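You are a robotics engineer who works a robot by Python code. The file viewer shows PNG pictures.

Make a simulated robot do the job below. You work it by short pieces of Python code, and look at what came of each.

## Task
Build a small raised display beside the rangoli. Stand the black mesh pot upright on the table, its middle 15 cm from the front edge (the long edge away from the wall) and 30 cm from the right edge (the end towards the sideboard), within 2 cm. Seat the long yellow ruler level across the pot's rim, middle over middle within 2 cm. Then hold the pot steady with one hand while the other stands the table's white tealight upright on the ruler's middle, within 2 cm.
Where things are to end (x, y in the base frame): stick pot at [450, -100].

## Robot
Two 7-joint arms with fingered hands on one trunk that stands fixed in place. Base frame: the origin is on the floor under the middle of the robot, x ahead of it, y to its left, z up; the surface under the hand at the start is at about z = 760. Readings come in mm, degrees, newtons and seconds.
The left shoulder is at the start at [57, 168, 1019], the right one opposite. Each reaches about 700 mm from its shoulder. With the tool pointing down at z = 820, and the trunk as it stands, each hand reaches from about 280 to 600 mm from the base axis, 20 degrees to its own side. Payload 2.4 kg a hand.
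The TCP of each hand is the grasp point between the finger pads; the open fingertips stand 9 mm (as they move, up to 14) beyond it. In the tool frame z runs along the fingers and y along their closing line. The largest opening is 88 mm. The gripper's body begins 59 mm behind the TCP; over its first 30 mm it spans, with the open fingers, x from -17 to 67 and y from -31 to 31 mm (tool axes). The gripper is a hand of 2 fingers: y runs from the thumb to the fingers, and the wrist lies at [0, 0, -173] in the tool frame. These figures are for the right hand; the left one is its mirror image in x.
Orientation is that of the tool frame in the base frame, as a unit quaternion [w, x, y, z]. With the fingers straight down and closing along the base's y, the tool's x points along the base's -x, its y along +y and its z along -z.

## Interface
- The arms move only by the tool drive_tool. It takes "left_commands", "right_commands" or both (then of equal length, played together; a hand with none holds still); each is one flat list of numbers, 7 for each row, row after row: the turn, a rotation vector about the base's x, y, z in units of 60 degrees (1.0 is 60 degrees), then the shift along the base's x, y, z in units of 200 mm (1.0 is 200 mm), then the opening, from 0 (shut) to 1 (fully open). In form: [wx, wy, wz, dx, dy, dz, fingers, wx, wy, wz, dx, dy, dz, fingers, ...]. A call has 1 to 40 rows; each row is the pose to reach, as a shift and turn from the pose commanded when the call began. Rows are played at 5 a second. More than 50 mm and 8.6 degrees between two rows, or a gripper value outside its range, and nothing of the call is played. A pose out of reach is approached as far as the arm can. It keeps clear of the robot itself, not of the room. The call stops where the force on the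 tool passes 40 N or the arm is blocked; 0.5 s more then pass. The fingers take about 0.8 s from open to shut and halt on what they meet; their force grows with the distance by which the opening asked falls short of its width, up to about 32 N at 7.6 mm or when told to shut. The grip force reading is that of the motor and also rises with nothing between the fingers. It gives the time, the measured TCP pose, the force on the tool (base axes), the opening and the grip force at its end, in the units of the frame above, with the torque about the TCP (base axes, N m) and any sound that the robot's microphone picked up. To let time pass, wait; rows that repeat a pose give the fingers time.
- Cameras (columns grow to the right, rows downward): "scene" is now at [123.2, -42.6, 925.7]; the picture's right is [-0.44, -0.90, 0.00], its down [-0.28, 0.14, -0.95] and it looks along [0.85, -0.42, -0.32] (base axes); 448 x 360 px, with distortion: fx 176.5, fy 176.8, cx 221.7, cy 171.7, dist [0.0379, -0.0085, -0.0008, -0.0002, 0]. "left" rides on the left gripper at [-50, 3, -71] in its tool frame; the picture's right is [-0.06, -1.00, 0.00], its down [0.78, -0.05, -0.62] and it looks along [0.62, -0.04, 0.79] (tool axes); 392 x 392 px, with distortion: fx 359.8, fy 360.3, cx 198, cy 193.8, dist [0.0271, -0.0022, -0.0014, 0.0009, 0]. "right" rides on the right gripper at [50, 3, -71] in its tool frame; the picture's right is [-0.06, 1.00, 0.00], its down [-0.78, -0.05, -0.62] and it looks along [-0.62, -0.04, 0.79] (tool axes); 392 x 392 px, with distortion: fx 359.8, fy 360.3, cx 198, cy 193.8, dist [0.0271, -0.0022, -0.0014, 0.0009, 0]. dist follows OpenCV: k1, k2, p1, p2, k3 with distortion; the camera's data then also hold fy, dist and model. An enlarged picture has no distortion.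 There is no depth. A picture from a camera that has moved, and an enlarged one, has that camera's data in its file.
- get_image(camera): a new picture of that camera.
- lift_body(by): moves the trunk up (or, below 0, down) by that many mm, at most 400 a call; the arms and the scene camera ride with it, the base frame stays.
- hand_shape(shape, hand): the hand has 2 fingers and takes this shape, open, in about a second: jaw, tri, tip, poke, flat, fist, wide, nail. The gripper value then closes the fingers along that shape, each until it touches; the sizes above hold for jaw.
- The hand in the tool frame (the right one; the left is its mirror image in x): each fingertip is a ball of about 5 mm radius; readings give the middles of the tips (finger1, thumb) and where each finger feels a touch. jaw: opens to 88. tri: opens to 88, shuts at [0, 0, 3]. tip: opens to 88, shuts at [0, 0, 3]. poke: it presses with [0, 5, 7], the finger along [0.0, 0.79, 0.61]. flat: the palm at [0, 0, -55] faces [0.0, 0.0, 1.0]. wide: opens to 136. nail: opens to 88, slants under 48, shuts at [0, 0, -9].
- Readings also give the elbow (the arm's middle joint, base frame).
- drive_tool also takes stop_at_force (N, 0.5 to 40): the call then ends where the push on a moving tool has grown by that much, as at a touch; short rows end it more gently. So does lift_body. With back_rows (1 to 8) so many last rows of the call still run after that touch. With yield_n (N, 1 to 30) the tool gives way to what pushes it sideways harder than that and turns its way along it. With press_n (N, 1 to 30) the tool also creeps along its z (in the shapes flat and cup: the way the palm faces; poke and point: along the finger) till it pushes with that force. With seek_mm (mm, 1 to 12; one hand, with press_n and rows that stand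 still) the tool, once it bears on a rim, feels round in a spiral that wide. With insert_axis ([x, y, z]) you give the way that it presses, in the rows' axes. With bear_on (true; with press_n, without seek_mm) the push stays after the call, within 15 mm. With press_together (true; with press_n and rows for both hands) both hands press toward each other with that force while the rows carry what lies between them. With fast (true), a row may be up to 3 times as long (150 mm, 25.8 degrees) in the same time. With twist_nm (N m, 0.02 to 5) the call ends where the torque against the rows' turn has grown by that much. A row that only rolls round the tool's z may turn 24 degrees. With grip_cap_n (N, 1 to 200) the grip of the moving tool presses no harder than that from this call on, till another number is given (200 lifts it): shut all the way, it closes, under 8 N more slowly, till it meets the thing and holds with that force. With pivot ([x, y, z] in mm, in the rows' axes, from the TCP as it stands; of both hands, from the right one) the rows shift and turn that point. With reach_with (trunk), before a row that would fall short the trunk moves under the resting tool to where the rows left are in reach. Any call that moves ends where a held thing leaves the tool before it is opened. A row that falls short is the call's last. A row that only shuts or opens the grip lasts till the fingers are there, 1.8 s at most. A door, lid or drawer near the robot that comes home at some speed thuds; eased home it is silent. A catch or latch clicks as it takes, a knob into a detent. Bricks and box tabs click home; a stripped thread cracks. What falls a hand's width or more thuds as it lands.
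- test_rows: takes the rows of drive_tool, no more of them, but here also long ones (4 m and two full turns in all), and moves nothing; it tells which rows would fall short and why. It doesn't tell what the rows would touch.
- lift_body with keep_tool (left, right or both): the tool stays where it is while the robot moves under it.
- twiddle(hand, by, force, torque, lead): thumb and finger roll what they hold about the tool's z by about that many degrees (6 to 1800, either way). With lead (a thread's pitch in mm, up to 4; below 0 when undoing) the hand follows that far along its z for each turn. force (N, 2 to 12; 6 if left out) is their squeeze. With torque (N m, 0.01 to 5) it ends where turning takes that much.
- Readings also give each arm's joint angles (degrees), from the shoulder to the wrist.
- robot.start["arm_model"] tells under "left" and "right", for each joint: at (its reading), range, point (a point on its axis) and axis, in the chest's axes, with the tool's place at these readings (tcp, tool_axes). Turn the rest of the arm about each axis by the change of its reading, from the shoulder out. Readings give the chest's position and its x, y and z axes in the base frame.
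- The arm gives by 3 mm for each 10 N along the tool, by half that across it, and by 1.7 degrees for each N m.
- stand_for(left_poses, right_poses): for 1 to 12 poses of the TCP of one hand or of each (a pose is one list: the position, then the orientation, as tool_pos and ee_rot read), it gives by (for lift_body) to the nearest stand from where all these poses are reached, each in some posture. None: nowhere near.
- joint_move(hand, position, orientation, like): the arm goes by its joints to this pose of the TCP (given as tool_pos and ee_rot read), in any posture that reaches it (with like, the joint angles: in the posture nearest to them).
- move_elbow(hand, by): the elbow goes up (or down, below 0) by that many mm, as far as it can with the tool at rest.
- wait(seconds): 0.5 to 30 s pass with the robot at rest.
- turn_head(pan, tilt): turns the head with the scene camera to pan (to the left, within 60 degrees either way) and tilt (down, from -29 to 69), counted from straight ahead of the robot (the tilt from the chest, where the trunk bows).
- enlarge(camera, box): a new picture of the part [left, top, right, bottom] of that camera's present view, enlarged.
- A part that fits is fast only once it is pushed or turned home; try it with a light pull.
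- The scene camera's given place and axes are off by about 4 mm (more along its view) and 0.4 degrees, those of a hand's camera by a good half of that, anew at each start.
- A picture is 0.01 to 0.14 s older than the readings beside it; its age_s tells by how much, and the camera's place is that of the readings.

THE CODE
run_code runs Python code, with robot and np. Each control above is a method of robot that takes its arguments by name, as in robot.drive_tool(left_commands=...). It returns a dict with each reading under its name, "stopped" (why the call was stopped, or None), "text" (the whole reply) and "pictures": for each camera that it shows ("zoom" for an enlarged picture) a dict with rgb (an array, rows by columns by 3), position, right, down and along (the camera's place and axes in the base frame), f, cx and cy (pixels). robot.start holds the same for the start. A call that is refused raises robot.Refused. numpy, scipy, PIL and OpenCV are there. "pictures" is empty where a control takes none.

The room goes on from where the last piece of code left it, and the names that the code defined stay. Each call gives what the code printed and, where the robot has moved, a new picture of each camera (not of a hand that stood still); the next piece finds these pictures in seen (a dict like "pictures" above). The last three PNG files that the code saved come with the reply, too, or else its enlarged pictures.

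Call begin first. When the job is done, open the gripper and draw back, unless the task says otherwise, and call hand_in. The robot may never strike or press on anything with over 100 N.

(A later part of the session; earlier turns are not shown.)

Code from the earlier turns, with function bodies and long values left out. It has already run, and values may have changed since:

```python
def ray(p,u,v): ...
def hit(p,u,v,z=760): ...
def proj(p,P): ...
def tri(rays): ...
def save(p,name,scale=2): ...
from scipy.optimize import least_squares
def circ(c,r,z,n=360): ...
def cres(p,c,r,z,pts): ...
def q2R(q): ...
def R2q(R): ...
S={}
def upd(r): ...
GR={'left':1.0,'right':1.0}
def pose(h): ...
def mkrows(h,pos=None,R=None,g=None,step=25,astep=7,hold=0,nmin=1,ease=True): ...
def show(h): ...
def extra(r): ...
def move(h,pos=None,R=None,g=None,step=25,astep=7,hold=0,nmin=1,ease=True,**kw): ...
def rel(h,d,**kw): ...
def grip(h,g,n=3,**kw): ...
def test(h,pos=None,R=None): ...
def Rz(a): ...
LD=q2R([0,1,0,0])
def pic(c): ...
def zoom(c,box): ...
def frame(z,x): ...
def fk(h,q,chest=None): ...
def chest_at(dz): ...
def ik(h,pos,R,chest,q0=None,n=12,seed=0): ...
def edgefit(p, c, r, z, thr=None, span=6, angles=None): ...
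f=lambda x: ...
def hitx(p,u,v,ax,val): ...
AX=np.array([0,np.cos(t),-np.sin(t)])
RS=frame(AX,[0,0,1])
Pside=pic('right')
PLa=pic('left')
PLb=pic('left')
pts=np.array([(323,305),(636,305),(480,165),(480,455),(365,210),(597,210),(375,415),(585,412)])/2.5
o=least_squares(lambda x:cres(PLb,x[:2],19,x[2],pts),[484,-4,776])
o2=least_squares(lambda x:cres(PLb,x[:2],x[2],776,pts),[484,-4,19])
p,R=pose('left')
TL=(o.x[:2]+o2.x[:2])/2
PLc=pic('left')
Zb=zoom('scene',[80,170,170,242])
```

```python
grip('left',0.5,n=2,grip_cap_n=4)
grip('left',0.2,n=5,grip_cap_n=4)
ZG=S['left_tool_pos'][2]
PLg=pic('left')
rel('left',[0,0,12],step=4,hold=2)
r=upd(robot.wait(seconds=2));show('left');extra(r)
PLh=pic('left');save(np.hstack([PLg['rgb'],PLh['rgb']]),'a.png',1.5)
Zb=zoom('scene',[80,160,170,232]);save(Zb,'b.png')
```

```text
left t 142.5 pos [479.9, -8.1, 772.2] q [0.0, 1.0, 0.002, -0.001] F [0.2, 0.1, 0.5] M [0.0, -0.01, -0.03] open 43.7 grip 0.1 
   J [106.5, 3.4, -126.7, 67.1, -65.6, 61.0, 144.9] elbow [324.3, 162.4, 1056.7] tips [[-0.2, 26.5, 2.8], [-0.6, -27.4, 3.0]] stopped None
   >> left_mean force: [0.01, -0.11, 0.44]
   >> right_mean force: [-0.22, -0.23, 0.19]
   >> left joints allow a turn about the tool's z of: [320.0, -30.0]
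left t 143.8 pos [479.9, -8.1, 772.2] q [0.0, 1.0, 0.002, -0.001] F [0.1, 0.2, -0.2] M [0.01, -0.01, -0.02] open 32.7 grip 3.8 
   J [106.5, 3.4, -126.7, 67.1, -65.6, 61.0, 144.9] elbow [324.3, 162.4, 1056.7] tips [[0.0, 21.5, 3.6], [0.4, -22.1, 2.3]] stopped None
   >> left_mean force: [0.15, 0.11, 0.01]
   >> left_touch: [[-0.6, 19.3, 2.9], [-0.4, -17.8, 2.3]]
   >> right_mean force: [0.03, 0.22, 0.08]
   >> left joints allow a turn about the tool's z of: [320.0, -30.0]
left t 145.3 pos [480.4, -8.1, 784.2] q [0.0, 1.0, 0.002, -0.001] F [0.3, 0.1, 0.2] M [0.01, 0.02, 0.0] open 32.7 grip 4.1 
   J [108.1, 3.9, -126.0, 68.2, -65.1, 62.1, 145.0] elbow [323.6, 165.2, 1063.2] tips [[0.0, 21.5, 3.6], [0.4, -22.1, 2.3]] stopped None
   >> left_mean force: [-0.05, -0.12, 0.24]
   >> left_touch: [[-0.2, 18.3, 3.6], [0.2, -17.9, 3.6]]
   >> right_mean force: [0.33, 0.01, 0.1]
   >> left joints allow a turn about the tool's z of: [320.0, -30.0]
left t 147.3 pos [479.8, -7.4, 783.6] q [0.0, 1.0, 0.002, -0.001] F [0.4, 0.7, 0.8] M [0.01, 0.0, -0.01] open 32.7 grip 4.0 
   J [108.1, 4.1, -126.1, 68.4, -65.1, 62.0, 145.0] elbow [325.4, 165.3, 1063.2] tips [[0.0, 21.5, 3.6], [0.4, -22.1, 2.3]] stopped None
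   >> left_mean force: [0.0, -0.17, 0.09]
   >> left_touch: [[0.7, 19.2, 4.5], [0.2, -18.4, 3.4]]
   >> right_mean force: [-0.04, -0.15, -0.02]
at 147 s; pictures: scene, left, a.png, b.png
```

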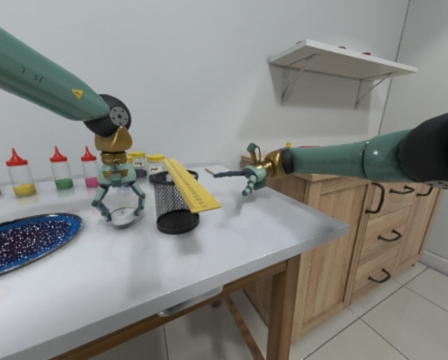

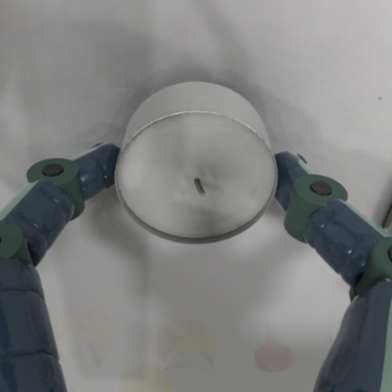

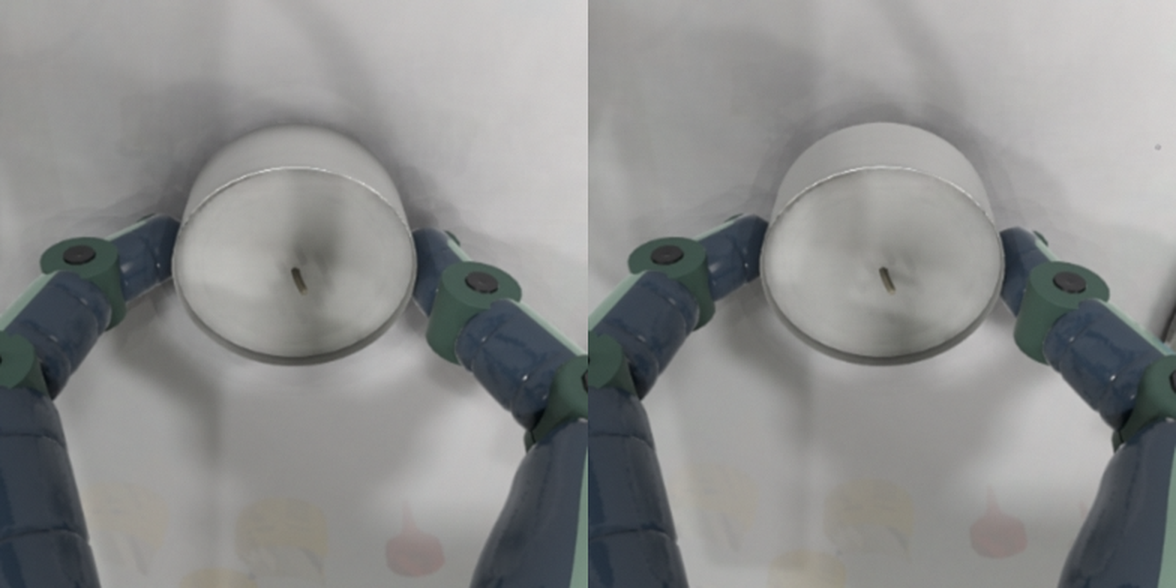

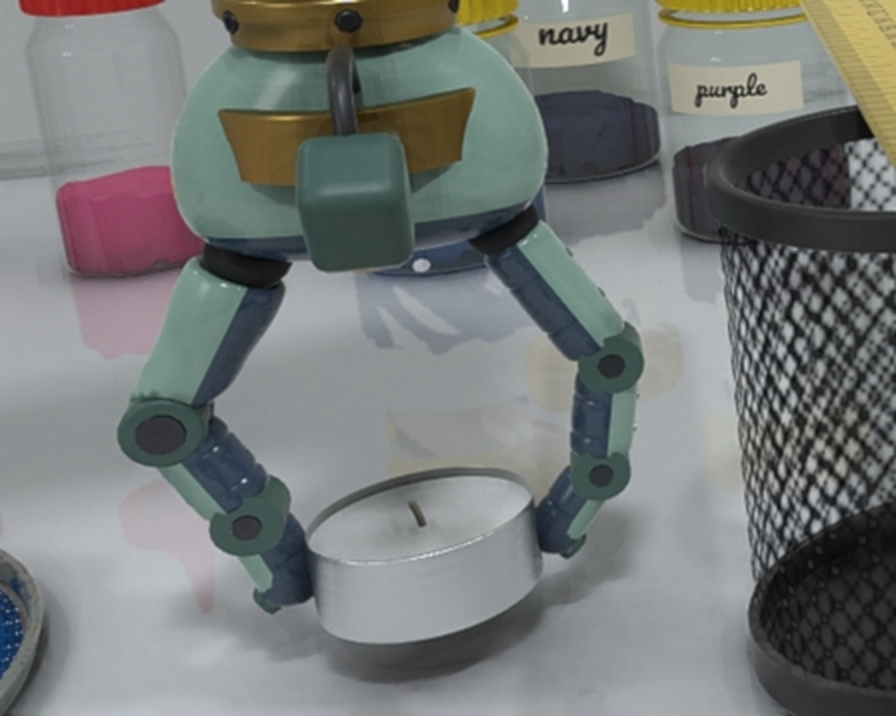

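```python
move('left',[478,-8,915],LD,step=15,hold=1)
POT=np.array([447.0,-101.5]);G=np.array([POT[0],POT[1],803])-4*AX
move('right',G-45*AX,RS,step=12,hold=3,stop_at_force=4)
Pside=pic('right');save(Pside,'a.png',2)
Zb=zoom('scene',[130,110,330,270]);save(Zb,'b.png')
P,R,pts=fk('right',S['right_joint angles']);print(np.round(pts))
```

```text
left t 149.9 pos [477.2, -9.4, 915.0] q [0.0, 1.0, 0.002, -0.001] F [0.9, -0.6, -0.6] M [0.0, 0.02, -0.01] open 32.7 grip 4.4 
   J [122.3, 6.8, -118.6, 70.2, -57.8, 76.3, 143.6] elbow [306.6, 175.1, 1132.3] tips [[0.0, 21.5, 3.6], [0.4, -22.1, 2.3]] stopped None
   >> left_touch: [[0.8, 19.2, 3.9], [-0.2, -18.0, 3.2]]
   >> left joints allow a turn about the tool's z of: [320.0, -40.0]
right t 153.6 pos [446.5, -150.6, 811.4] q [-0.443, 0.549, 0.552, 0.445] F [-0.3, 0.9, -0.3] M [-0.01, 0.03, -0.04] open 118.3 grip 0.1 
   J [51.5, 48.4, -52.7, 70.5, 142.9, -73.9, -7.3] elbow [199.4, -356.1, 906.7] tips [[-0.3, 62.6, -5.9], [-0.1, -64.8, -7.9]] stopped None
   >> left_mean force: [-0.05, 0.19, -0.3]
   >> left_touch: [[-0.1, 17.9, 4.1], [0.8, -17.7, 3.3]]
   >> right_mean force: [0.31, 0.18, -0.08]
   >> right joints allow a turn about the tool's z of: [190.0, -170.0]
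[[  55. -105. 1036.]
 [  55. -169. 1036.]
 [  92. -229.  997.]
 [ 202. -356.  906.]
 [ 282. -361.  880.]
 [ 444. -318.  851.]
 [ 444. -265.  839.]]
at 154 s; pictures: scene, right, left, a.png, b.png
```

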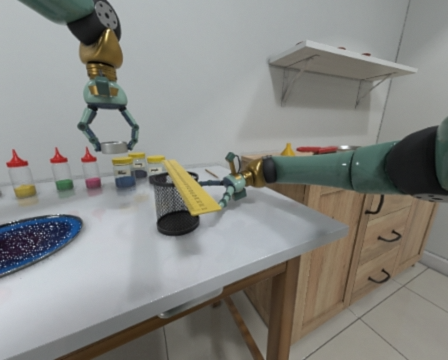

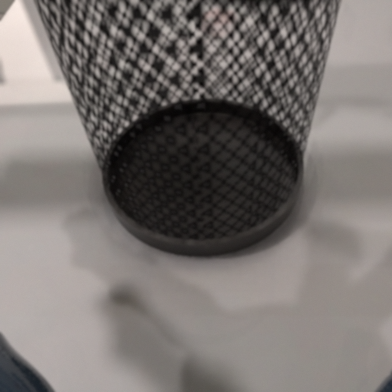

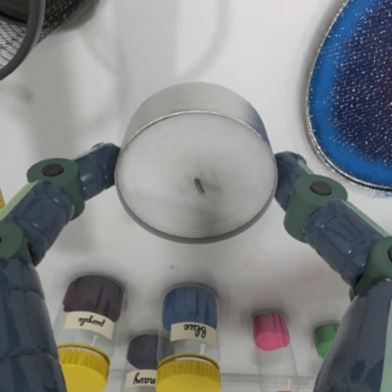

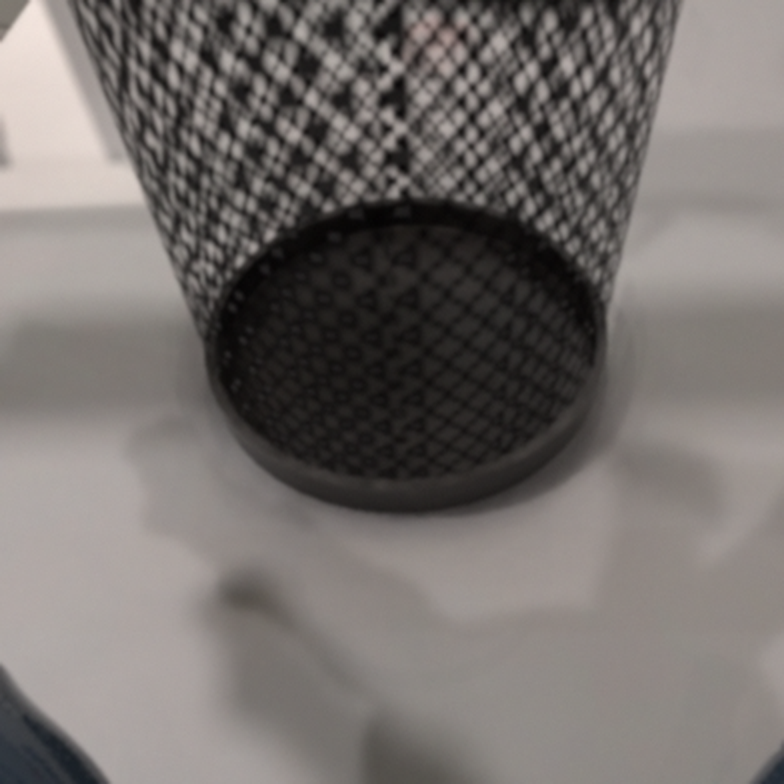

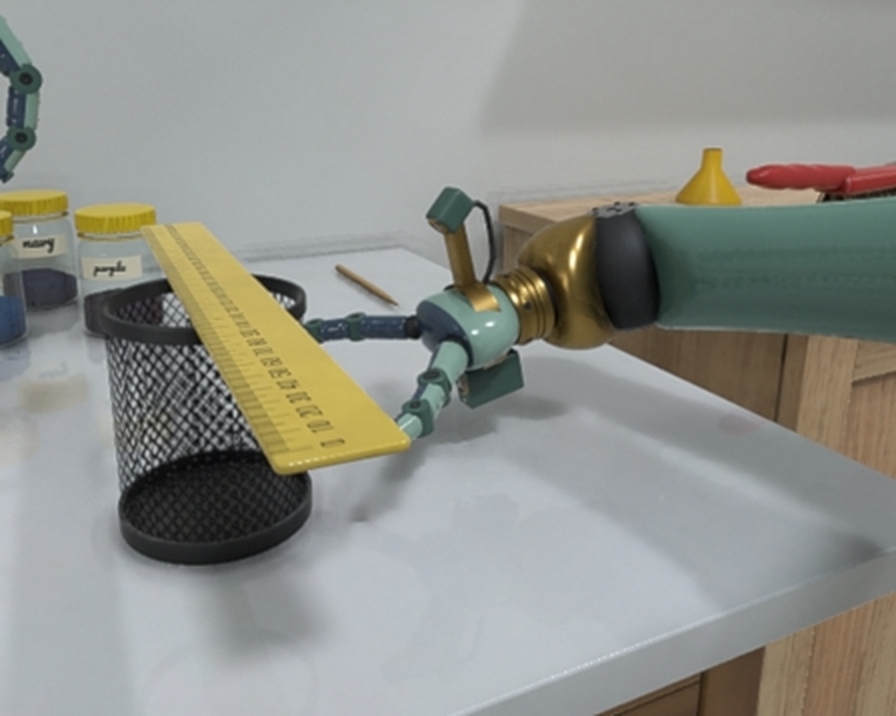

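```python
o=least_squares(lambda x:cres(Pside,x[:2],x[2],767,np.array([(205,358),(607,342),(405,198),(280,236),(530,226)])/2)+cres(Pside,x[:2],x[2],760,np.array([(400,512),(300,492),(510,488)])/2),[446,-100,41]);print(o.x,o.fun)
G=np.array([o.x[0],-101,803])-4*AX;print(G)
move('right',G,RS,step=8,hold=3,stop_at_force=3)
Pside=pic('right');save(Pside,'a.png',2)
Zb=zoom('scene',[130,130,280,250]);save(Zb,'b.png')
```

```text
[445.49 -99.57  42.55] [-0.16 -0.22  0.43 -0.2  -0.15 -0.01  0.13  0.18]
[ 445.49 -104.91  803.83]
right t 156.3 pos [446.7, -102.7, 804.8] q [-0.445, 0.546, 0.55, 0.448] F [-0.7, 0.7, -0.4] M [-0.01, -0.03, -0.03] open 118.3 grip 0.0 
   J [50.4, 44.1, -53.4, 74.5, 139.9, -67.0, -5.0] elbow [211.2, -342.5, 892.1] tips [[-0.3, 62.6, -5.9], [-0.1, -64.8, -7.9]] stopped None
   >> left_mean force: [0.46, 0.09, -0.35]
   >> left_touch: [[-0.3, 19.2, 4.2], [-0.6, -18.1, 2.7]]
   >> right_mean force: [0.01, 0.12, 0.05]
   >> right joints allow a turn about the tool's z of: [190.0, -180.0]
at 156 s; pictures: scene, right, a.png, b.png
```

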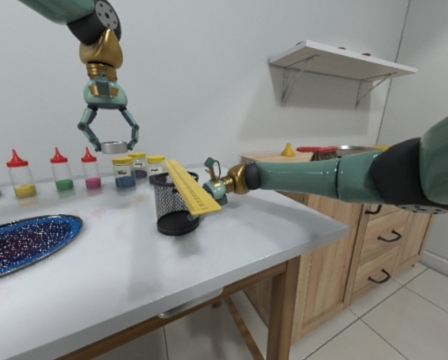

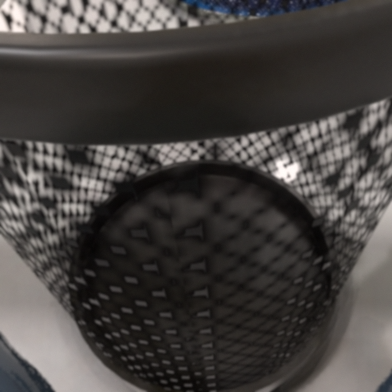

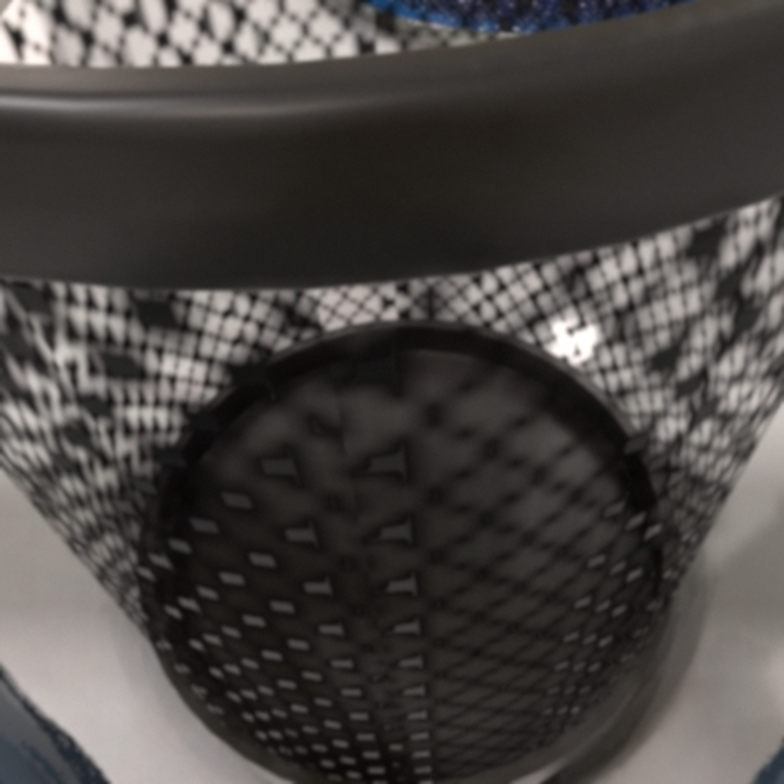

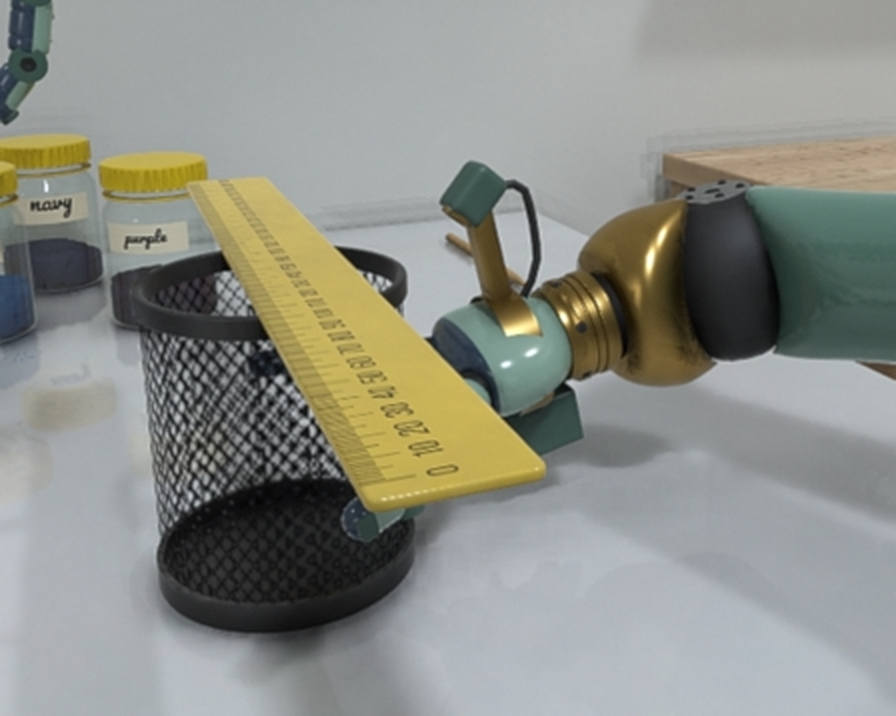

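```python
test('left',[445,-107.5,875],LD)
move('left',[440,-107.5,915],LD,step=15,hold=3)
show('right')
PLd=pic('left');save(PLd,'a.png',2.5)
Zb=zoom('scene',[120,100,280,228]);save(Zb,'b.png')
```

```text
every row is in reach
left fingertips at the last pose, as now bent (base frame): [[445.0, -129.0, 872.0], [446.0, -85.0, 872.0]]
left t 158.8 pos [439.4, -106.7, 914.8] q [0.002, 1.0, -0.001, 0.004] F [0.2, -0.1, 0.0] M [0.01, 0.01, 0.01] open 32.7 grip 3.5 
   J [121.3, -8.6, -115.3, 63.2, -55.9, 76.7, 152.4] elbow [301.3, 101.3, 1126.8] tips [[0.0, 21.5, 3.6], [0.4, -22.1, 2.3]] stopped None
   >> left_mean force: [0.04, -0.09, -0.09]
   >> left_touch: [[-0.5, 19.5, 4.0], [0.6, -18.3, 3.3]]
   >> right_mean force: [-0.25, -0.26, -0.03]
   >> left joints allow a turn about the tool's z of: [330.0, -40.0]
right t 158.8 pos [446.7, -102.8, 804.8] q [-0.445, 0.546, 0.55, 0.448] F [-0.1, -0.6, -1.0] M [0.0, 0.02, -0.02] open 118.3 grip 0.0 
   J [50.4, 44.1, -53.4, 74.6, 139.9, -67.0, -4.9] elbow [211.2, -342.5, 892.1] tips [[-0.3, 62.6, -5.9], [-0.1, -64.8, -7.9]] stopped None
at 159 s; pictures: scene, left, a.png, b.png
```

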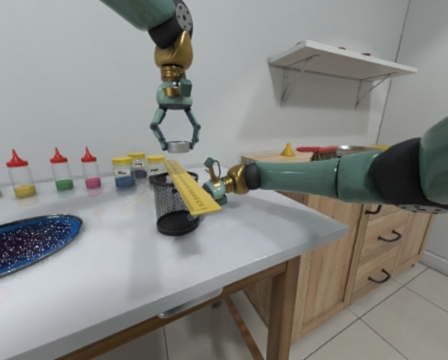

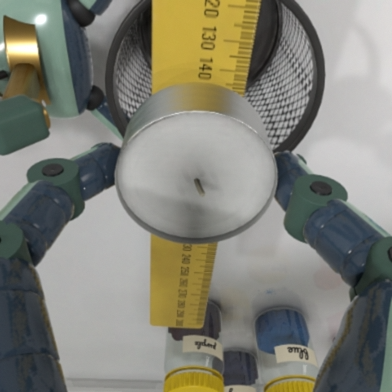

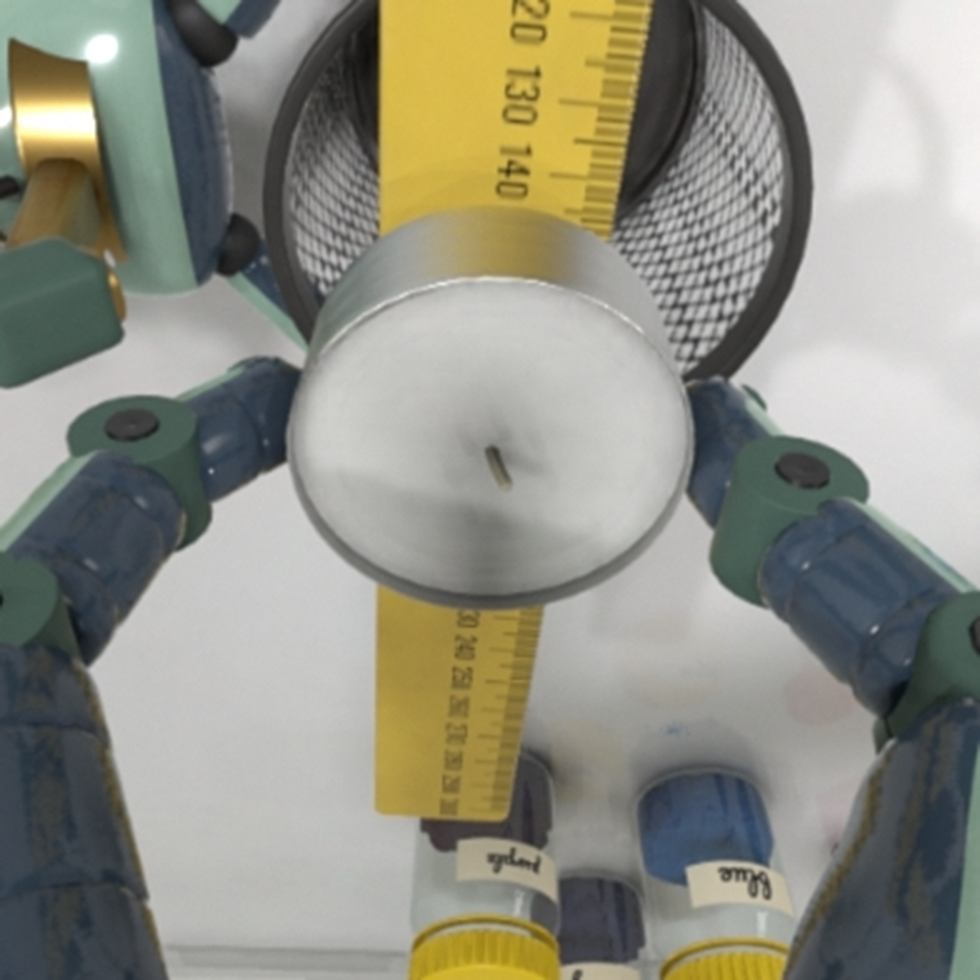

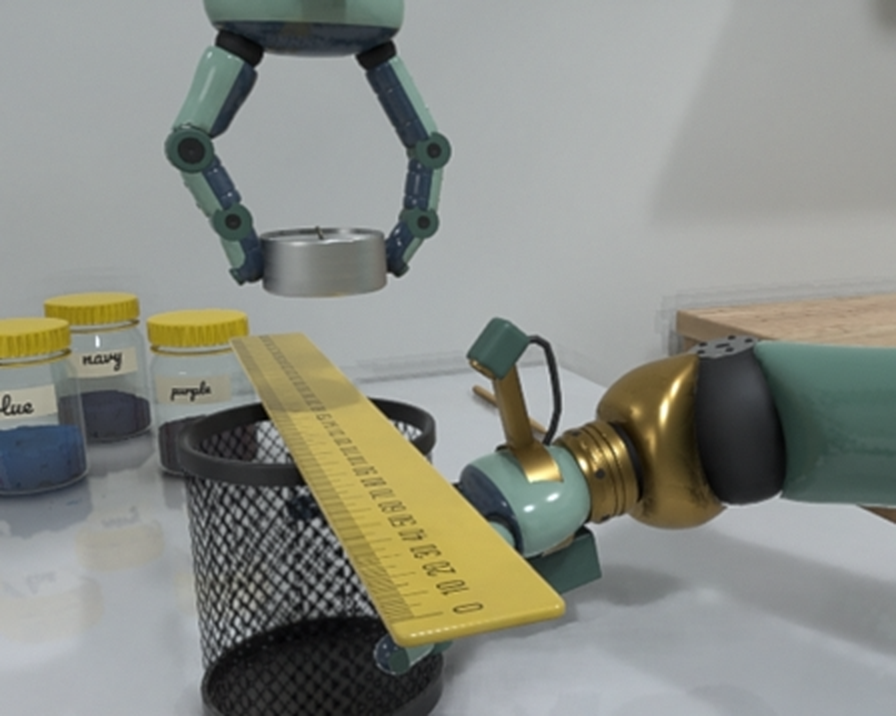

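```python
grip('right',0.70,n=2,grip_cap_n=6)
grip('right',0.65,n=2,grip_cap_n=6)
grip('right',0.61,n=2,grip_cap_n=6)
grip('right',0.45,n=5,grip_cap_n=6)
PLe=pic('left');save(PLe,'a.png',2.5)
Zb=zoom('scene',[120,120,270,240]);save(Zb,'b.png')
```

```text
right t 160.6 pos [446.7, -102.9, 804.7] q [-0.445, 0.546, 0.55, 0.448] F [0.7, 0.3, -0.6] M [0.0, -0.02, 0.01] open 92.0 grip 0.1 
   J [50.4, 44.1, -53.4, 74.6, 139.9, -67.0, -4.9] elbow [211.2, -342.5, 892.1] tips [[0.6, 53.7, 1.2], [0.5, -53.0, 0.6]] stopped None
   >> left_mean force: [0.19, 0.02, -0.04]
   >> left_touch: [[-0.2, 18.7, 3.7], [-0.3, -17.3, 3.0]]
   >> right_mean force: [-0.19, 0.11, -0.01]
   >> right joints allow a turn about the tool's z of: [190.0, -180.0]
right t 161.4 pos [446.8, -102.9, 804.7] q [-0.445, 0.546, 0.55, 0.448] F [0.0, -0.1, -0.2] M [-0.02, 0.04, -0.03] open 87.3 grip 0.0 
   J [50.4, 44.1, -53.4, 74.5, 139.9, -67.0, -4.9] elbow [211.2, -342.5, 892.1] tips [[-0.3, 49.3, 3.5], [0.1, -50.3, 3.2]] stopped None
   >> left_mean force: [-0.22, 0.16, -0.39]
   >> left_touch: [[-0.2, 19.5, 3.7], [0.1, -17.1, 2.6]]
   >> right_mean force: [-0.42, -0.23, 0.05]
   >> right joints allow a turn about the tool's z of: [190.0, -180.0]
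right t 162.5 pos [446.7, -102.8, 804.7] q [-0.445, 0.546, 0.55, 0.448] F [-1.0, 0.2, -0.7] M [-0.02, -0.01, -0.02] open 80.2 grip 2.1 
   J [50.4, 44.1, -53.4, 74.6, 139.9, -66.9, -4.9] elbow [211.2, -342.5, 892.1] tips [[-0.1, 43.6, 5.0], [0.8, -43.9, 4.2]] stopped None
   >> left_mean force: [0.18, -0.21, 0.27]
   >> left_touch: [[-0.2, 19.0, 4.0], [0.2, -17.9, 2.9]]
   >> right_mean force: [0.02, 0.05, 0.26]
   >> right_touch: [[0.0, 39.8, 4.3], [-0.5, -37.9, -10.4]]
   >> right joints allow a turn about the tool's z of: [190.0, -180.0]
right t 163.7 pos [446.7, -102.8, 804.6] q [-0.445, 0.546, 0.55, 0.448] F [-0.4, 0.1, 0.2] M [0.03, 0.0, -0.03] open 76.2 grip 6.1 
   J [50.4, 44.1, -53.4, 74.6, 139.9, -67.0, -5.0] elbow [211.2, -342.5, 892.1] tips [[0.0, 41.8, 3.7], [-0.5, -41.8, 4.6]] stopped None
   >> left_mean force: [-0.11, 0.04, -0.24]
   >> left_touch: [[-0.4, 19.2, 4.0], [-0.5, -17.8, 2.8]]
   >> right_mean force: [-0.17, 0.18, 0.18]
   >> right_touch: [[0.2, 39.4, 3.5], [0.1, -37.6, -10.9]]
   >> right joints allow a turn about the tool's z of: [190.0, -180.0]
at 164 s; pictures: scene, right, a.png, b.png
```

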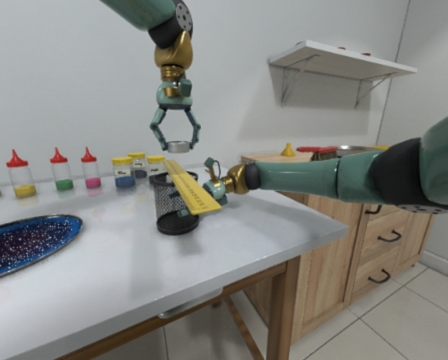

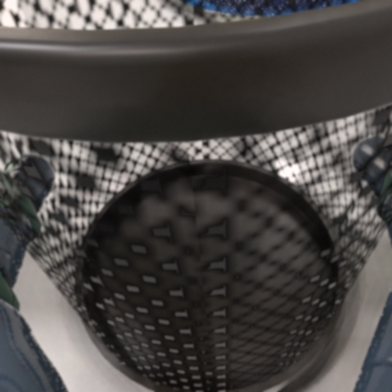

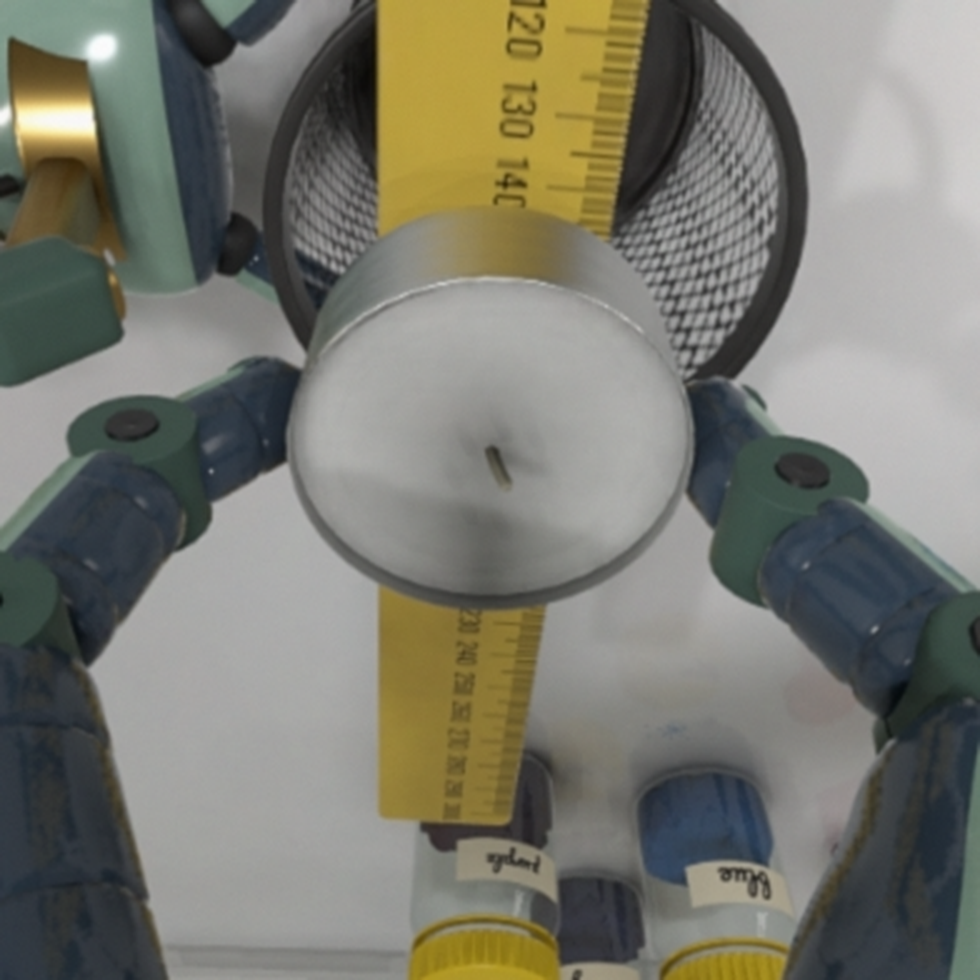

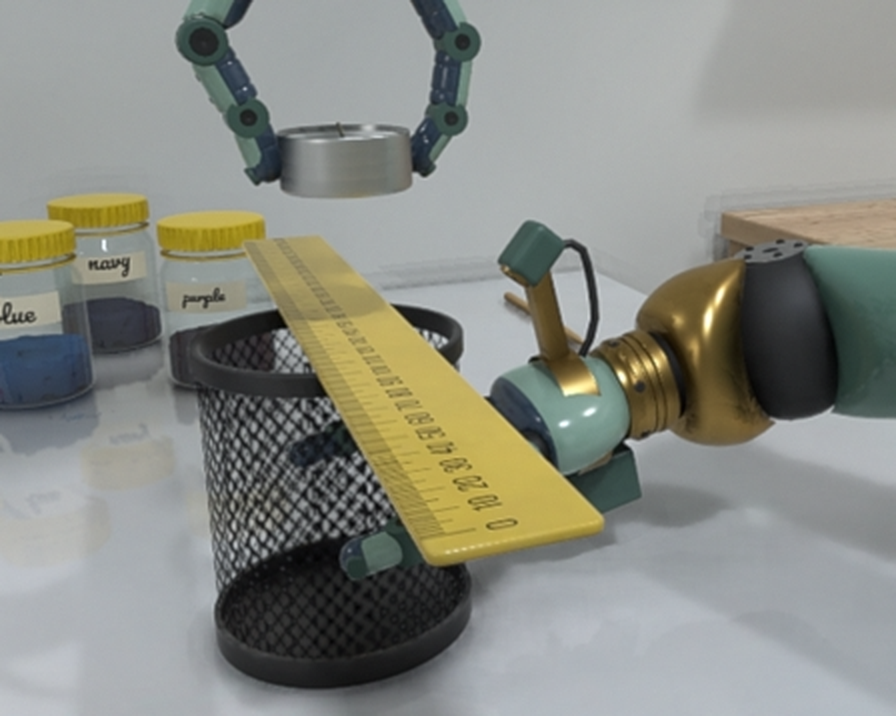

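```python
H=np.array([hit(PLe,u/2.5,v/2.5,862.5) for u,v in[(548,188),(619,193),(378,178),(566,30),(380,818),(511,823)]]);print(H)
m=(H[1]+H[2])/2;MID=np.array([m[0]+10,m[1]-0.2]);print(MID)
pts=np.array([(286,435),(695,435),(492,278),(492,610),(340,330),(645,330)])/2.5
p=pose('left')[0]
o=least_squares(lambda x:cres(PLe,x[:2],19,x[2],pts),[440,-107,918]);print(o.x,o.x-p)
toff=np.clip((o.x-p)[:2],-2,2)
move('left',[MID[0]-toff[0],MID[1]-toff[1],882],LD,step=8,hold=3,stop_at_force=3)
show('right')
PLf=pic('left');save(PLf,'a.png',2.5)
Zb=zoom('scene',[140,135,230,207]);save(Zb,'b.png')
```

```text
[[ 434.97 -101.31  862.5 ]
 [ 435.12  -91.36  862.5 ]
 [ 434.97 -124.89  862.5 ]
 [ 415.12 -100.97  862.5 ]
 [ 596.26 -128.23  862.5 ]
 [ 596.44  -95.41  862.5 ]]
[ 445.05 -108.32]
[ 440.09 -108.5   919.98] [ 0.59 -1.9   5.18]
left t 166.1 pos [444.8, -106.5, 881.1] q [0.0, 1.0, -0.002, 0.0] F [0.1, 0.0, -0.6] M [0.03, 0.02, -0.03] open 32.7 grip 3.6 
   J [117.1, -9.4, -117.5, 62.0, -57.6, 74.0, 151.8] elbow [307.4, 101.6, 1111.6] tips [[0.0, 21.5, 3.6], [0.4, -22.1, 2.3]] stopped None
   >> left_mean force: [0.26, 0.13, -0.17]
   >> left_touch: [[-0.4, 19.1, 4.2], [1.1, -17.7, 2.6]]
   >> right_mean force: [-0.04, 0.33, 0.4]
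   >> right_touch: [[0.1, 39.1, 3.4], [-0.3, -38.5, -10.9]]
   >> left joints allow a turn about the tool's z of: [320.0, -30.0]
right t 166.1 pos [446.7, -102.8, 804.6] q [-0.445, 0.546, 0.55, 0.448] F [0.2, -0.2, -0.2] M [-0.01, -0.01, -0.02] open 76.1 grip 6.0 
   J [50.4, 44.1, -53.4, 74.6, 139.9, -67.0, -5.0] elbow [211.2, -342.5, 892.1] tips [[0.0, 41.8, 3.7], [-0.5, -41.8, 4.6]] stopped None
at 166 s; pictures: scene, left, a.png, b.png
```

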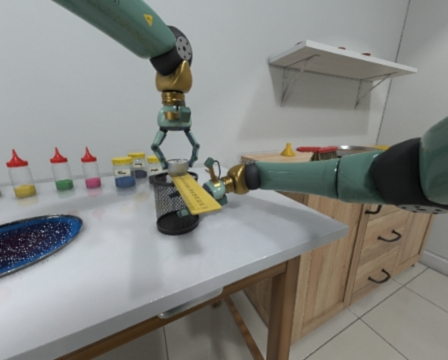

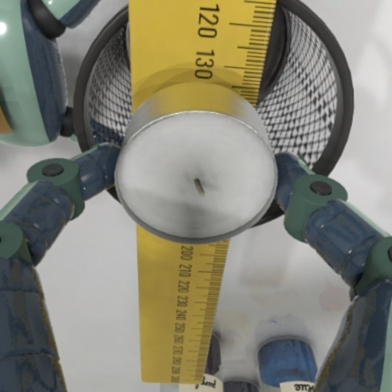

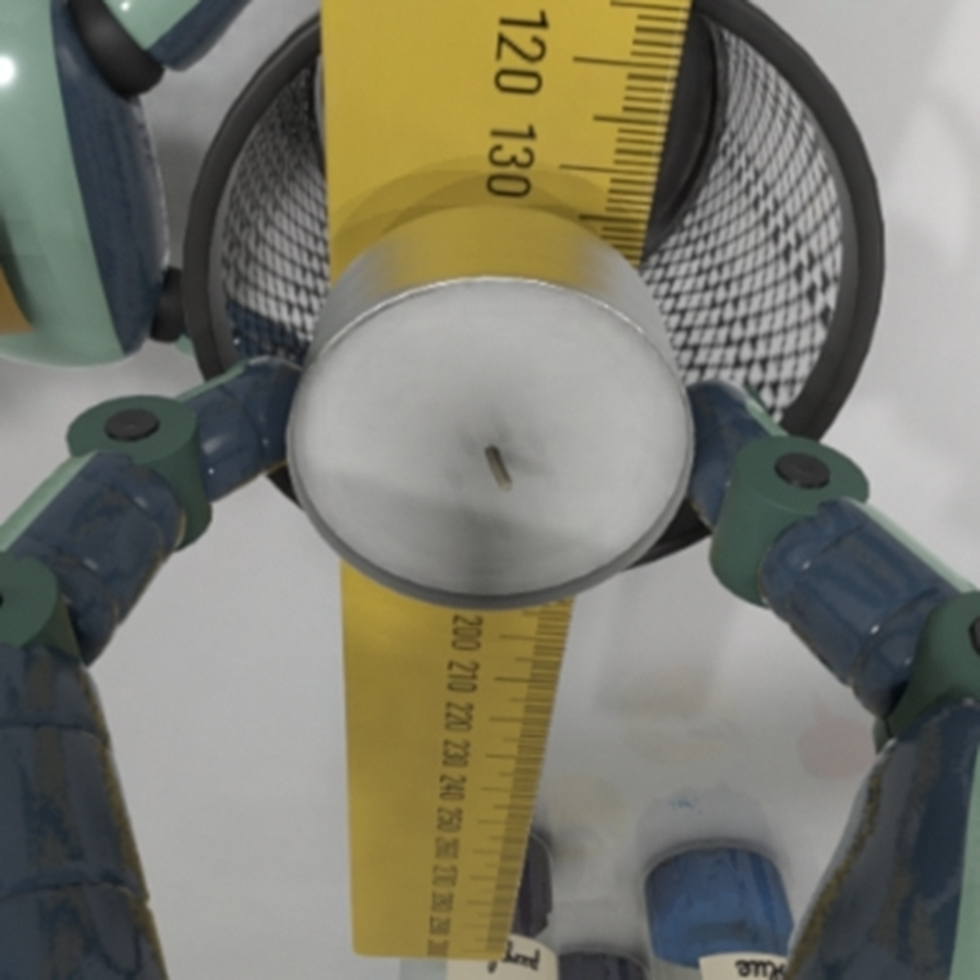

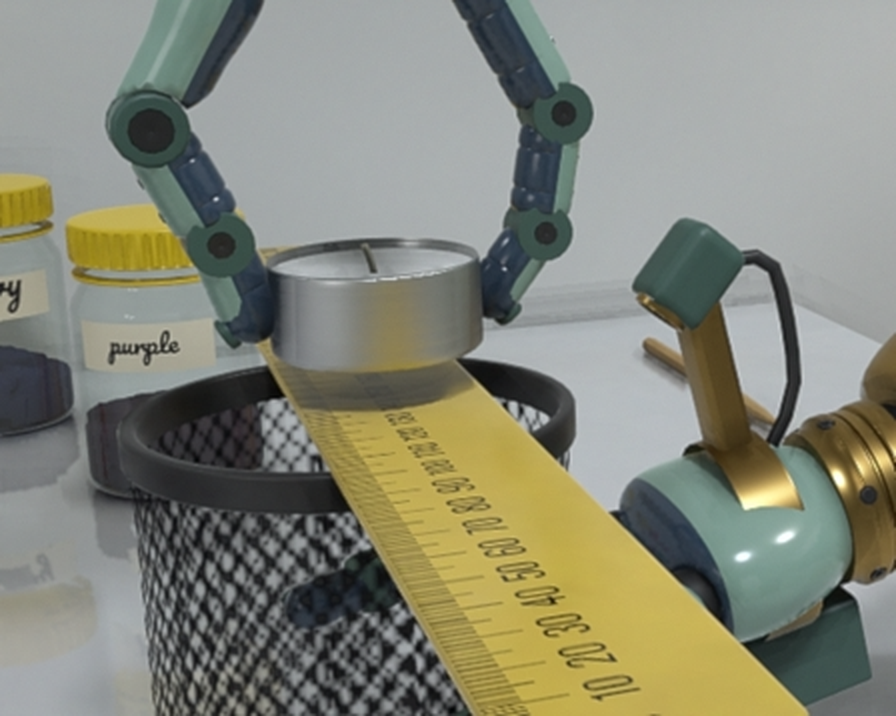

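```python
r=upd(robot.drive_tool(left_commands=[0,0,0,0.5/200,0,-2/200,0.2, 0,0,0,0.5/200,0,-3.5/200,0.2]+[0,0,0,0.5/200,0,-3.5/200,0.2]*3))
print(S['left_tool_pos'],r.get('left_mean force'),r.get('right_mean force'),S['stopped'])
for i in range(8):
    if r.get('left_mean force')[2]>0.7 or S['stopped']: break
    r=upd(robot.drive_tool(left_commands=[0,0,0,0,0,-0.8/200,0.2]*5))
    print(S['left_tool_pos'],r.get('left_mean force'),r.get('right_mean force'),S['left_opening'],S['right_gripper_force'],S['stopped'])
PLf=pic('left');save(PLf,'a.png',2)
Zb=zoom('scene',[140,135,230,207]);save(Zb,'b.png')
```

```text
[445.4, -107.7, 878.5] [0.12, -0.24, -0.29] [0.02, -0.16, 0.01] None
[447.4, -107.8, 877.0] [-0.03, 0.11, -0.32] [-0.24, -0.13, -0.02] 32.7 5.7 None
[447.0, -106.8, 876.5] [-0.09, -0.38, -0.06] [0.39, -0.07, -0.19] 32.7 5.4 None
[447.3, -106.0, 876.2] [-0.34, -0.05, -0.27] [0.13, 0.0, 0.02] 32.7 6.4 None
[447.3, -106.0, 876.2] [0.13, 0.02, 0.13] [-0.46, -0.03, -0.16] 32.7 5.7 None
[446.1, -106.9, 876.2] [0.12, 0.05, -0.27] [0.02, -0.03, -0.31] 32.7 6.0 None
[447.4, -106.8, 873.8] [0.07, -0.1, -0.02] [-0.09, 0.15, 0.37] 32.7 6.0 None
[447.3, -106.8, 872.4] [0.08, 0.27, -0.01] [0.15, -0.02, 0.12] 32.7 6.2 None
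[447.3, -106.7, 872.4] [0.18, 0.21, -0.23] [0.17, -0.32, -0.07] 32.7 6.3 None
at 176 s; pictures: scene, left, a.png, b.png
```

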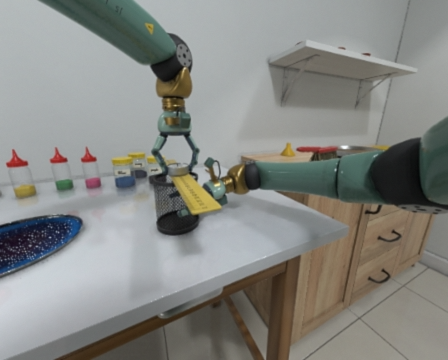

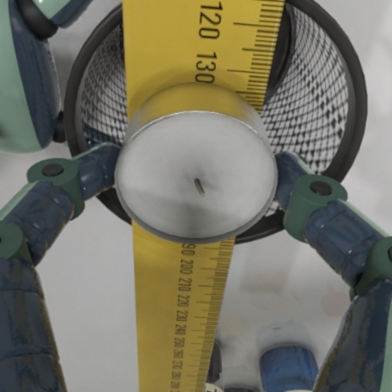

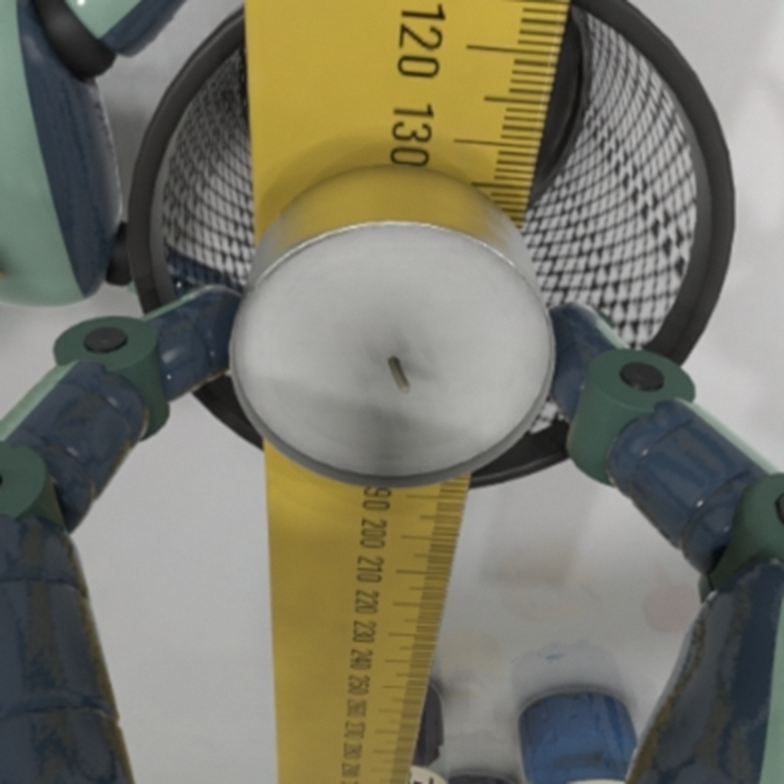

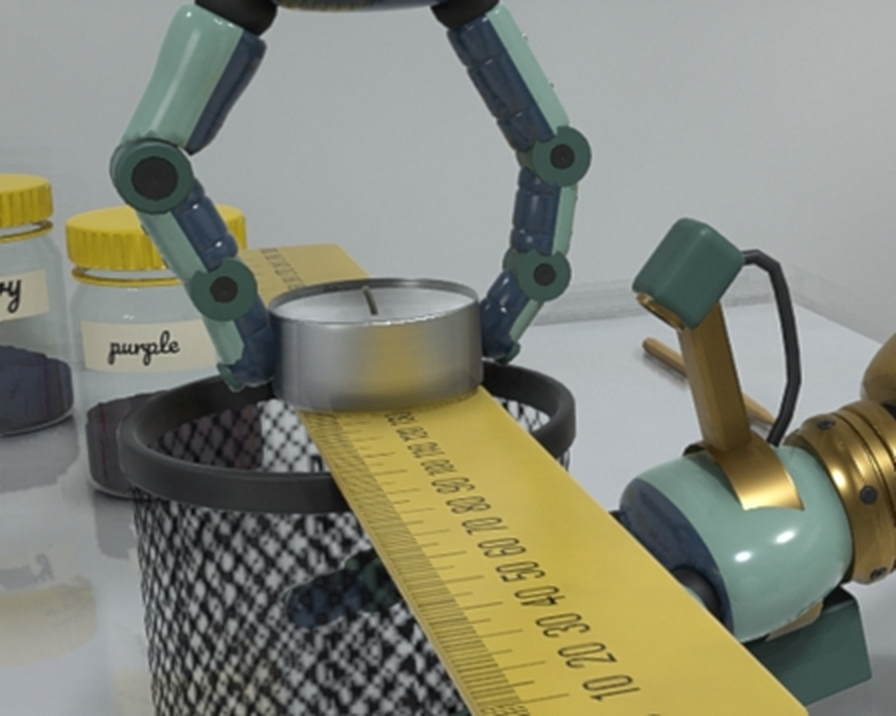

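```python
for i in range(5):
    r=upd(robot.drive_tool(left_commands=[0,0,0,0,0,-0.8/200,0.2]*5))
    print(S['left_tool_pos'],r.get('left_mean force'),r.get('right_mean force'),S['left_opening'],S['right_gripper_force'],S['stopped'])
    if r.get('left_mean force')[2]>0.5 or S['stopped']: break
PLf=pic('left');save(PLf,'a.png',2)
Zb=zoom('scene',[140,135,230,207]);save(Zb,'b.png')
```

```text
[447.7, -107.8, 872.8] [0.23, 0.07, 0.75] [0.03, -0.35, -0.02] 32.7 6.0 None
at 177 s; pictures: scene, a.png, b.png
```

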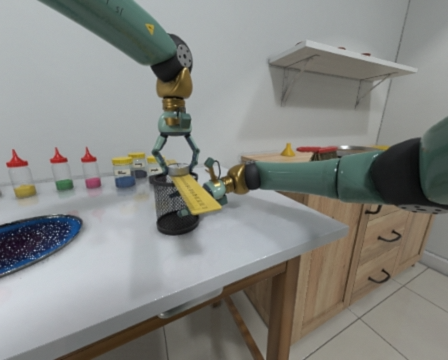

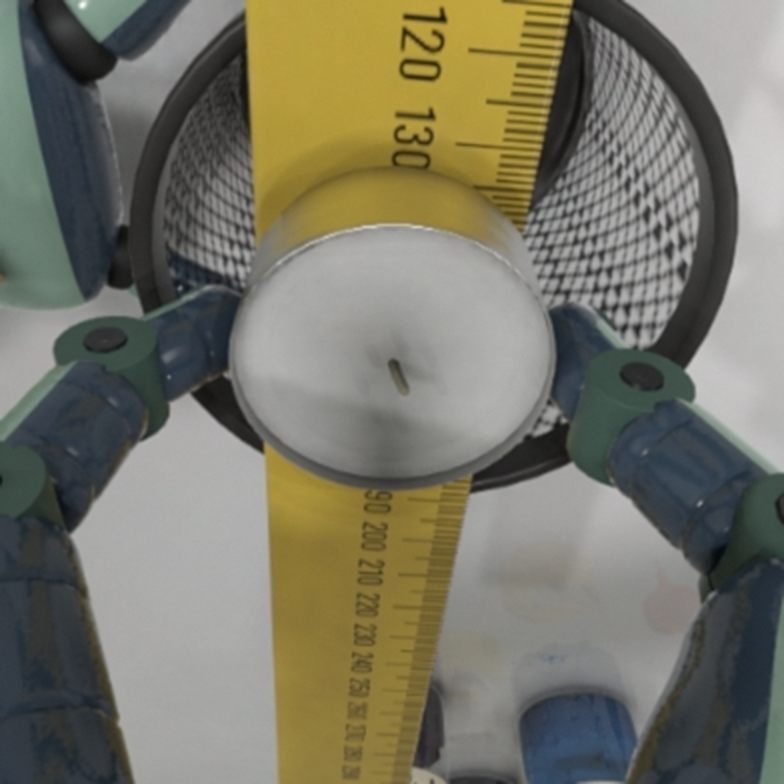

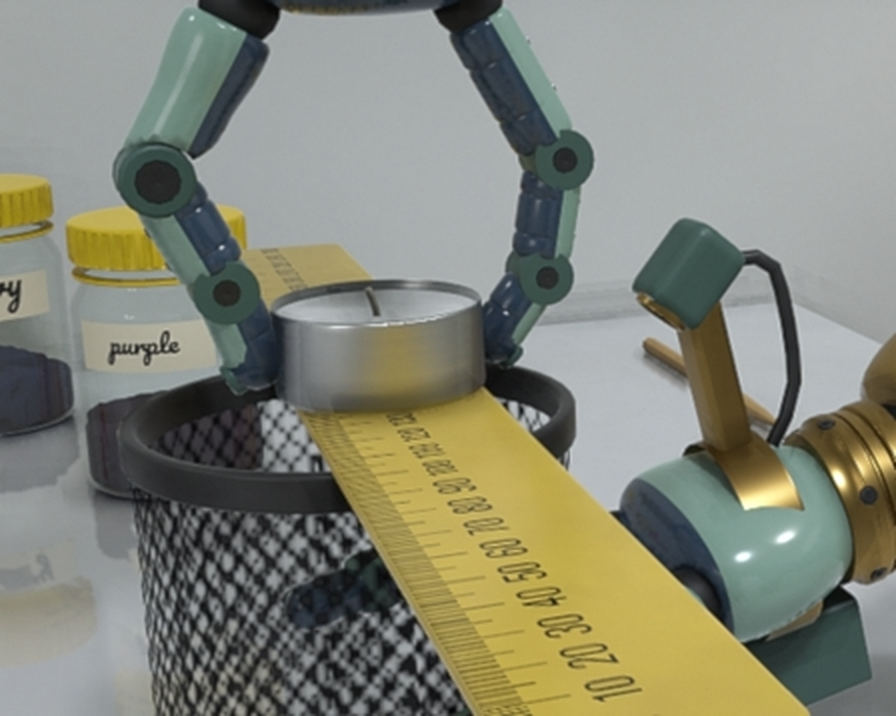

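```python
r=upd(robot.drive_tool(left_commands=sum([[0,0,0,0,0,0,g] for g in (0.38,0.44,0.52,0.52,0.52)],[])));GR['left']=0.52;show('left');extra(r)
r=upd(robot.wait(seconds=1.0));extra(r)
Zb=zoom('scene',[140,135,230,207]);save(Zb,'a.png')
if S['left_opening']>42 and not r.get('left_touch'):
    rel('left',[0,0,24],step=5,ease=False)
    rel('left',[0,0,30],step=12,hold=2)
r=upd(robot.wait(seconds=1.5));show('right');extra(r)
Zb=zoom('scene',[140,135,230,207]);save(Zb,'b.png')
```

```text
left t 178.7 pos [447.7, -107.8, 872.5] q [0.0, 1.0, -0.002, 0.0] F [0.2, -0.8, -0.7] M [0.03, -0.02, 0.01] open 45.6 grip 0.0 
   J [115.9, -9.8, -118.1, 61.3, -58.1, 73.2, 151.6] elbow [307.2, 99.9, 1105.4] tips [[-0.1, 28.2, 3.5], [0.5, -28.9, 3.2]] stopped None
   >> left_mean force: [0.06, 0.05, 0.48]
   >> right_mean force: [-0.16, -0.06, 0.04]
   >> right_touch: [[0.7, 39.2, 3.9], [0.1, -37.8, -10.7]]
   >> left joints allow a turn about the tool's z of: [320.0, -30.0]
   >> left_mean force: [0.05, 0.02, 0.13]
   >> right_mean force: [0.04, -0.24, -0.07]
   >> right_touch: [[0.6, 38.5, 3.8], [0.1, -38.7, -11.8]]
left t 181.0 pos [446.4, -106.8, 895.0] q [0.0, 1.0, -0.002, 0.0] F [0.3, 0.2, 0.1] M [0.0, -0.01, 0.01] open 45.6 grip 0.1 
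   J [118.4, -9.4, -116.5, 61.1, -56.9, 75.8, 151.2] elbow [303.4, 99.9, 1112.8] tips [[-0.1, 28.2, 3.5], [0.5, -28.9, 3.2]] stopped None
   >> right_touch: [[-0.5, 38.7, 4.2], [-0.1, -38.2, -11.7]]
   >> left joints allow a turn about the tool's z of: [320.0, -30.0]
left t 182.5 pos [445.9, -106.0, 926.0] q [0.0, 1.0, -0.002, 0.0] F [0.1, 0.0, 0.6] M [0.04, -0.01, 0.01] open 45.6 grip 0.0 
   J [121.4, -9.1, -114.5, 59.8, -55.2, 79.5, 150.3] elbow [295.4, 101.4, 1129.8] tips [[-0.1, 28.2, 3.5], [0.5, -28.9, 3.2]] stopped None
   >> left_mean force: [0.18, -0.34, 0.22]
   >> right_mean force: [-0.06, 0.06, -0.06]
   >> right_touch: [[-0.1, 38.4, 4.4], [0.0, -38.0, -11.6]]
   >> left joints allow a turn about the tool's z of: [320.0, -40.0]
right t 184.0 pos [446.7, -102.8, 804.7] q [-0.445, 0.546, 0.55, 0.448] F [-0.1, 0.0, -0.2] M [-0.01, 0.0, -0.01] open 76.1 grip 5.9 
   J [50.4, 44.1, -53.4, 74.6, 139.9, -67.0, -5.0] elbow [211.2, -342.5, 892.1] tips [[0.0, 41.8, 3.7], [-0.5, -41.8, 4.6]] stopped None
   >> left_mean force: [0.13, -0.13, -0.13]
   >> right_mean force: [0.04, -0.16, 0.05]
   >> right_touch: [[0.6, 39.7, 3.7], [0.0, -37.3, -11.3]]
at 184 s; pictures: scene, left, a.png, b.png
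```

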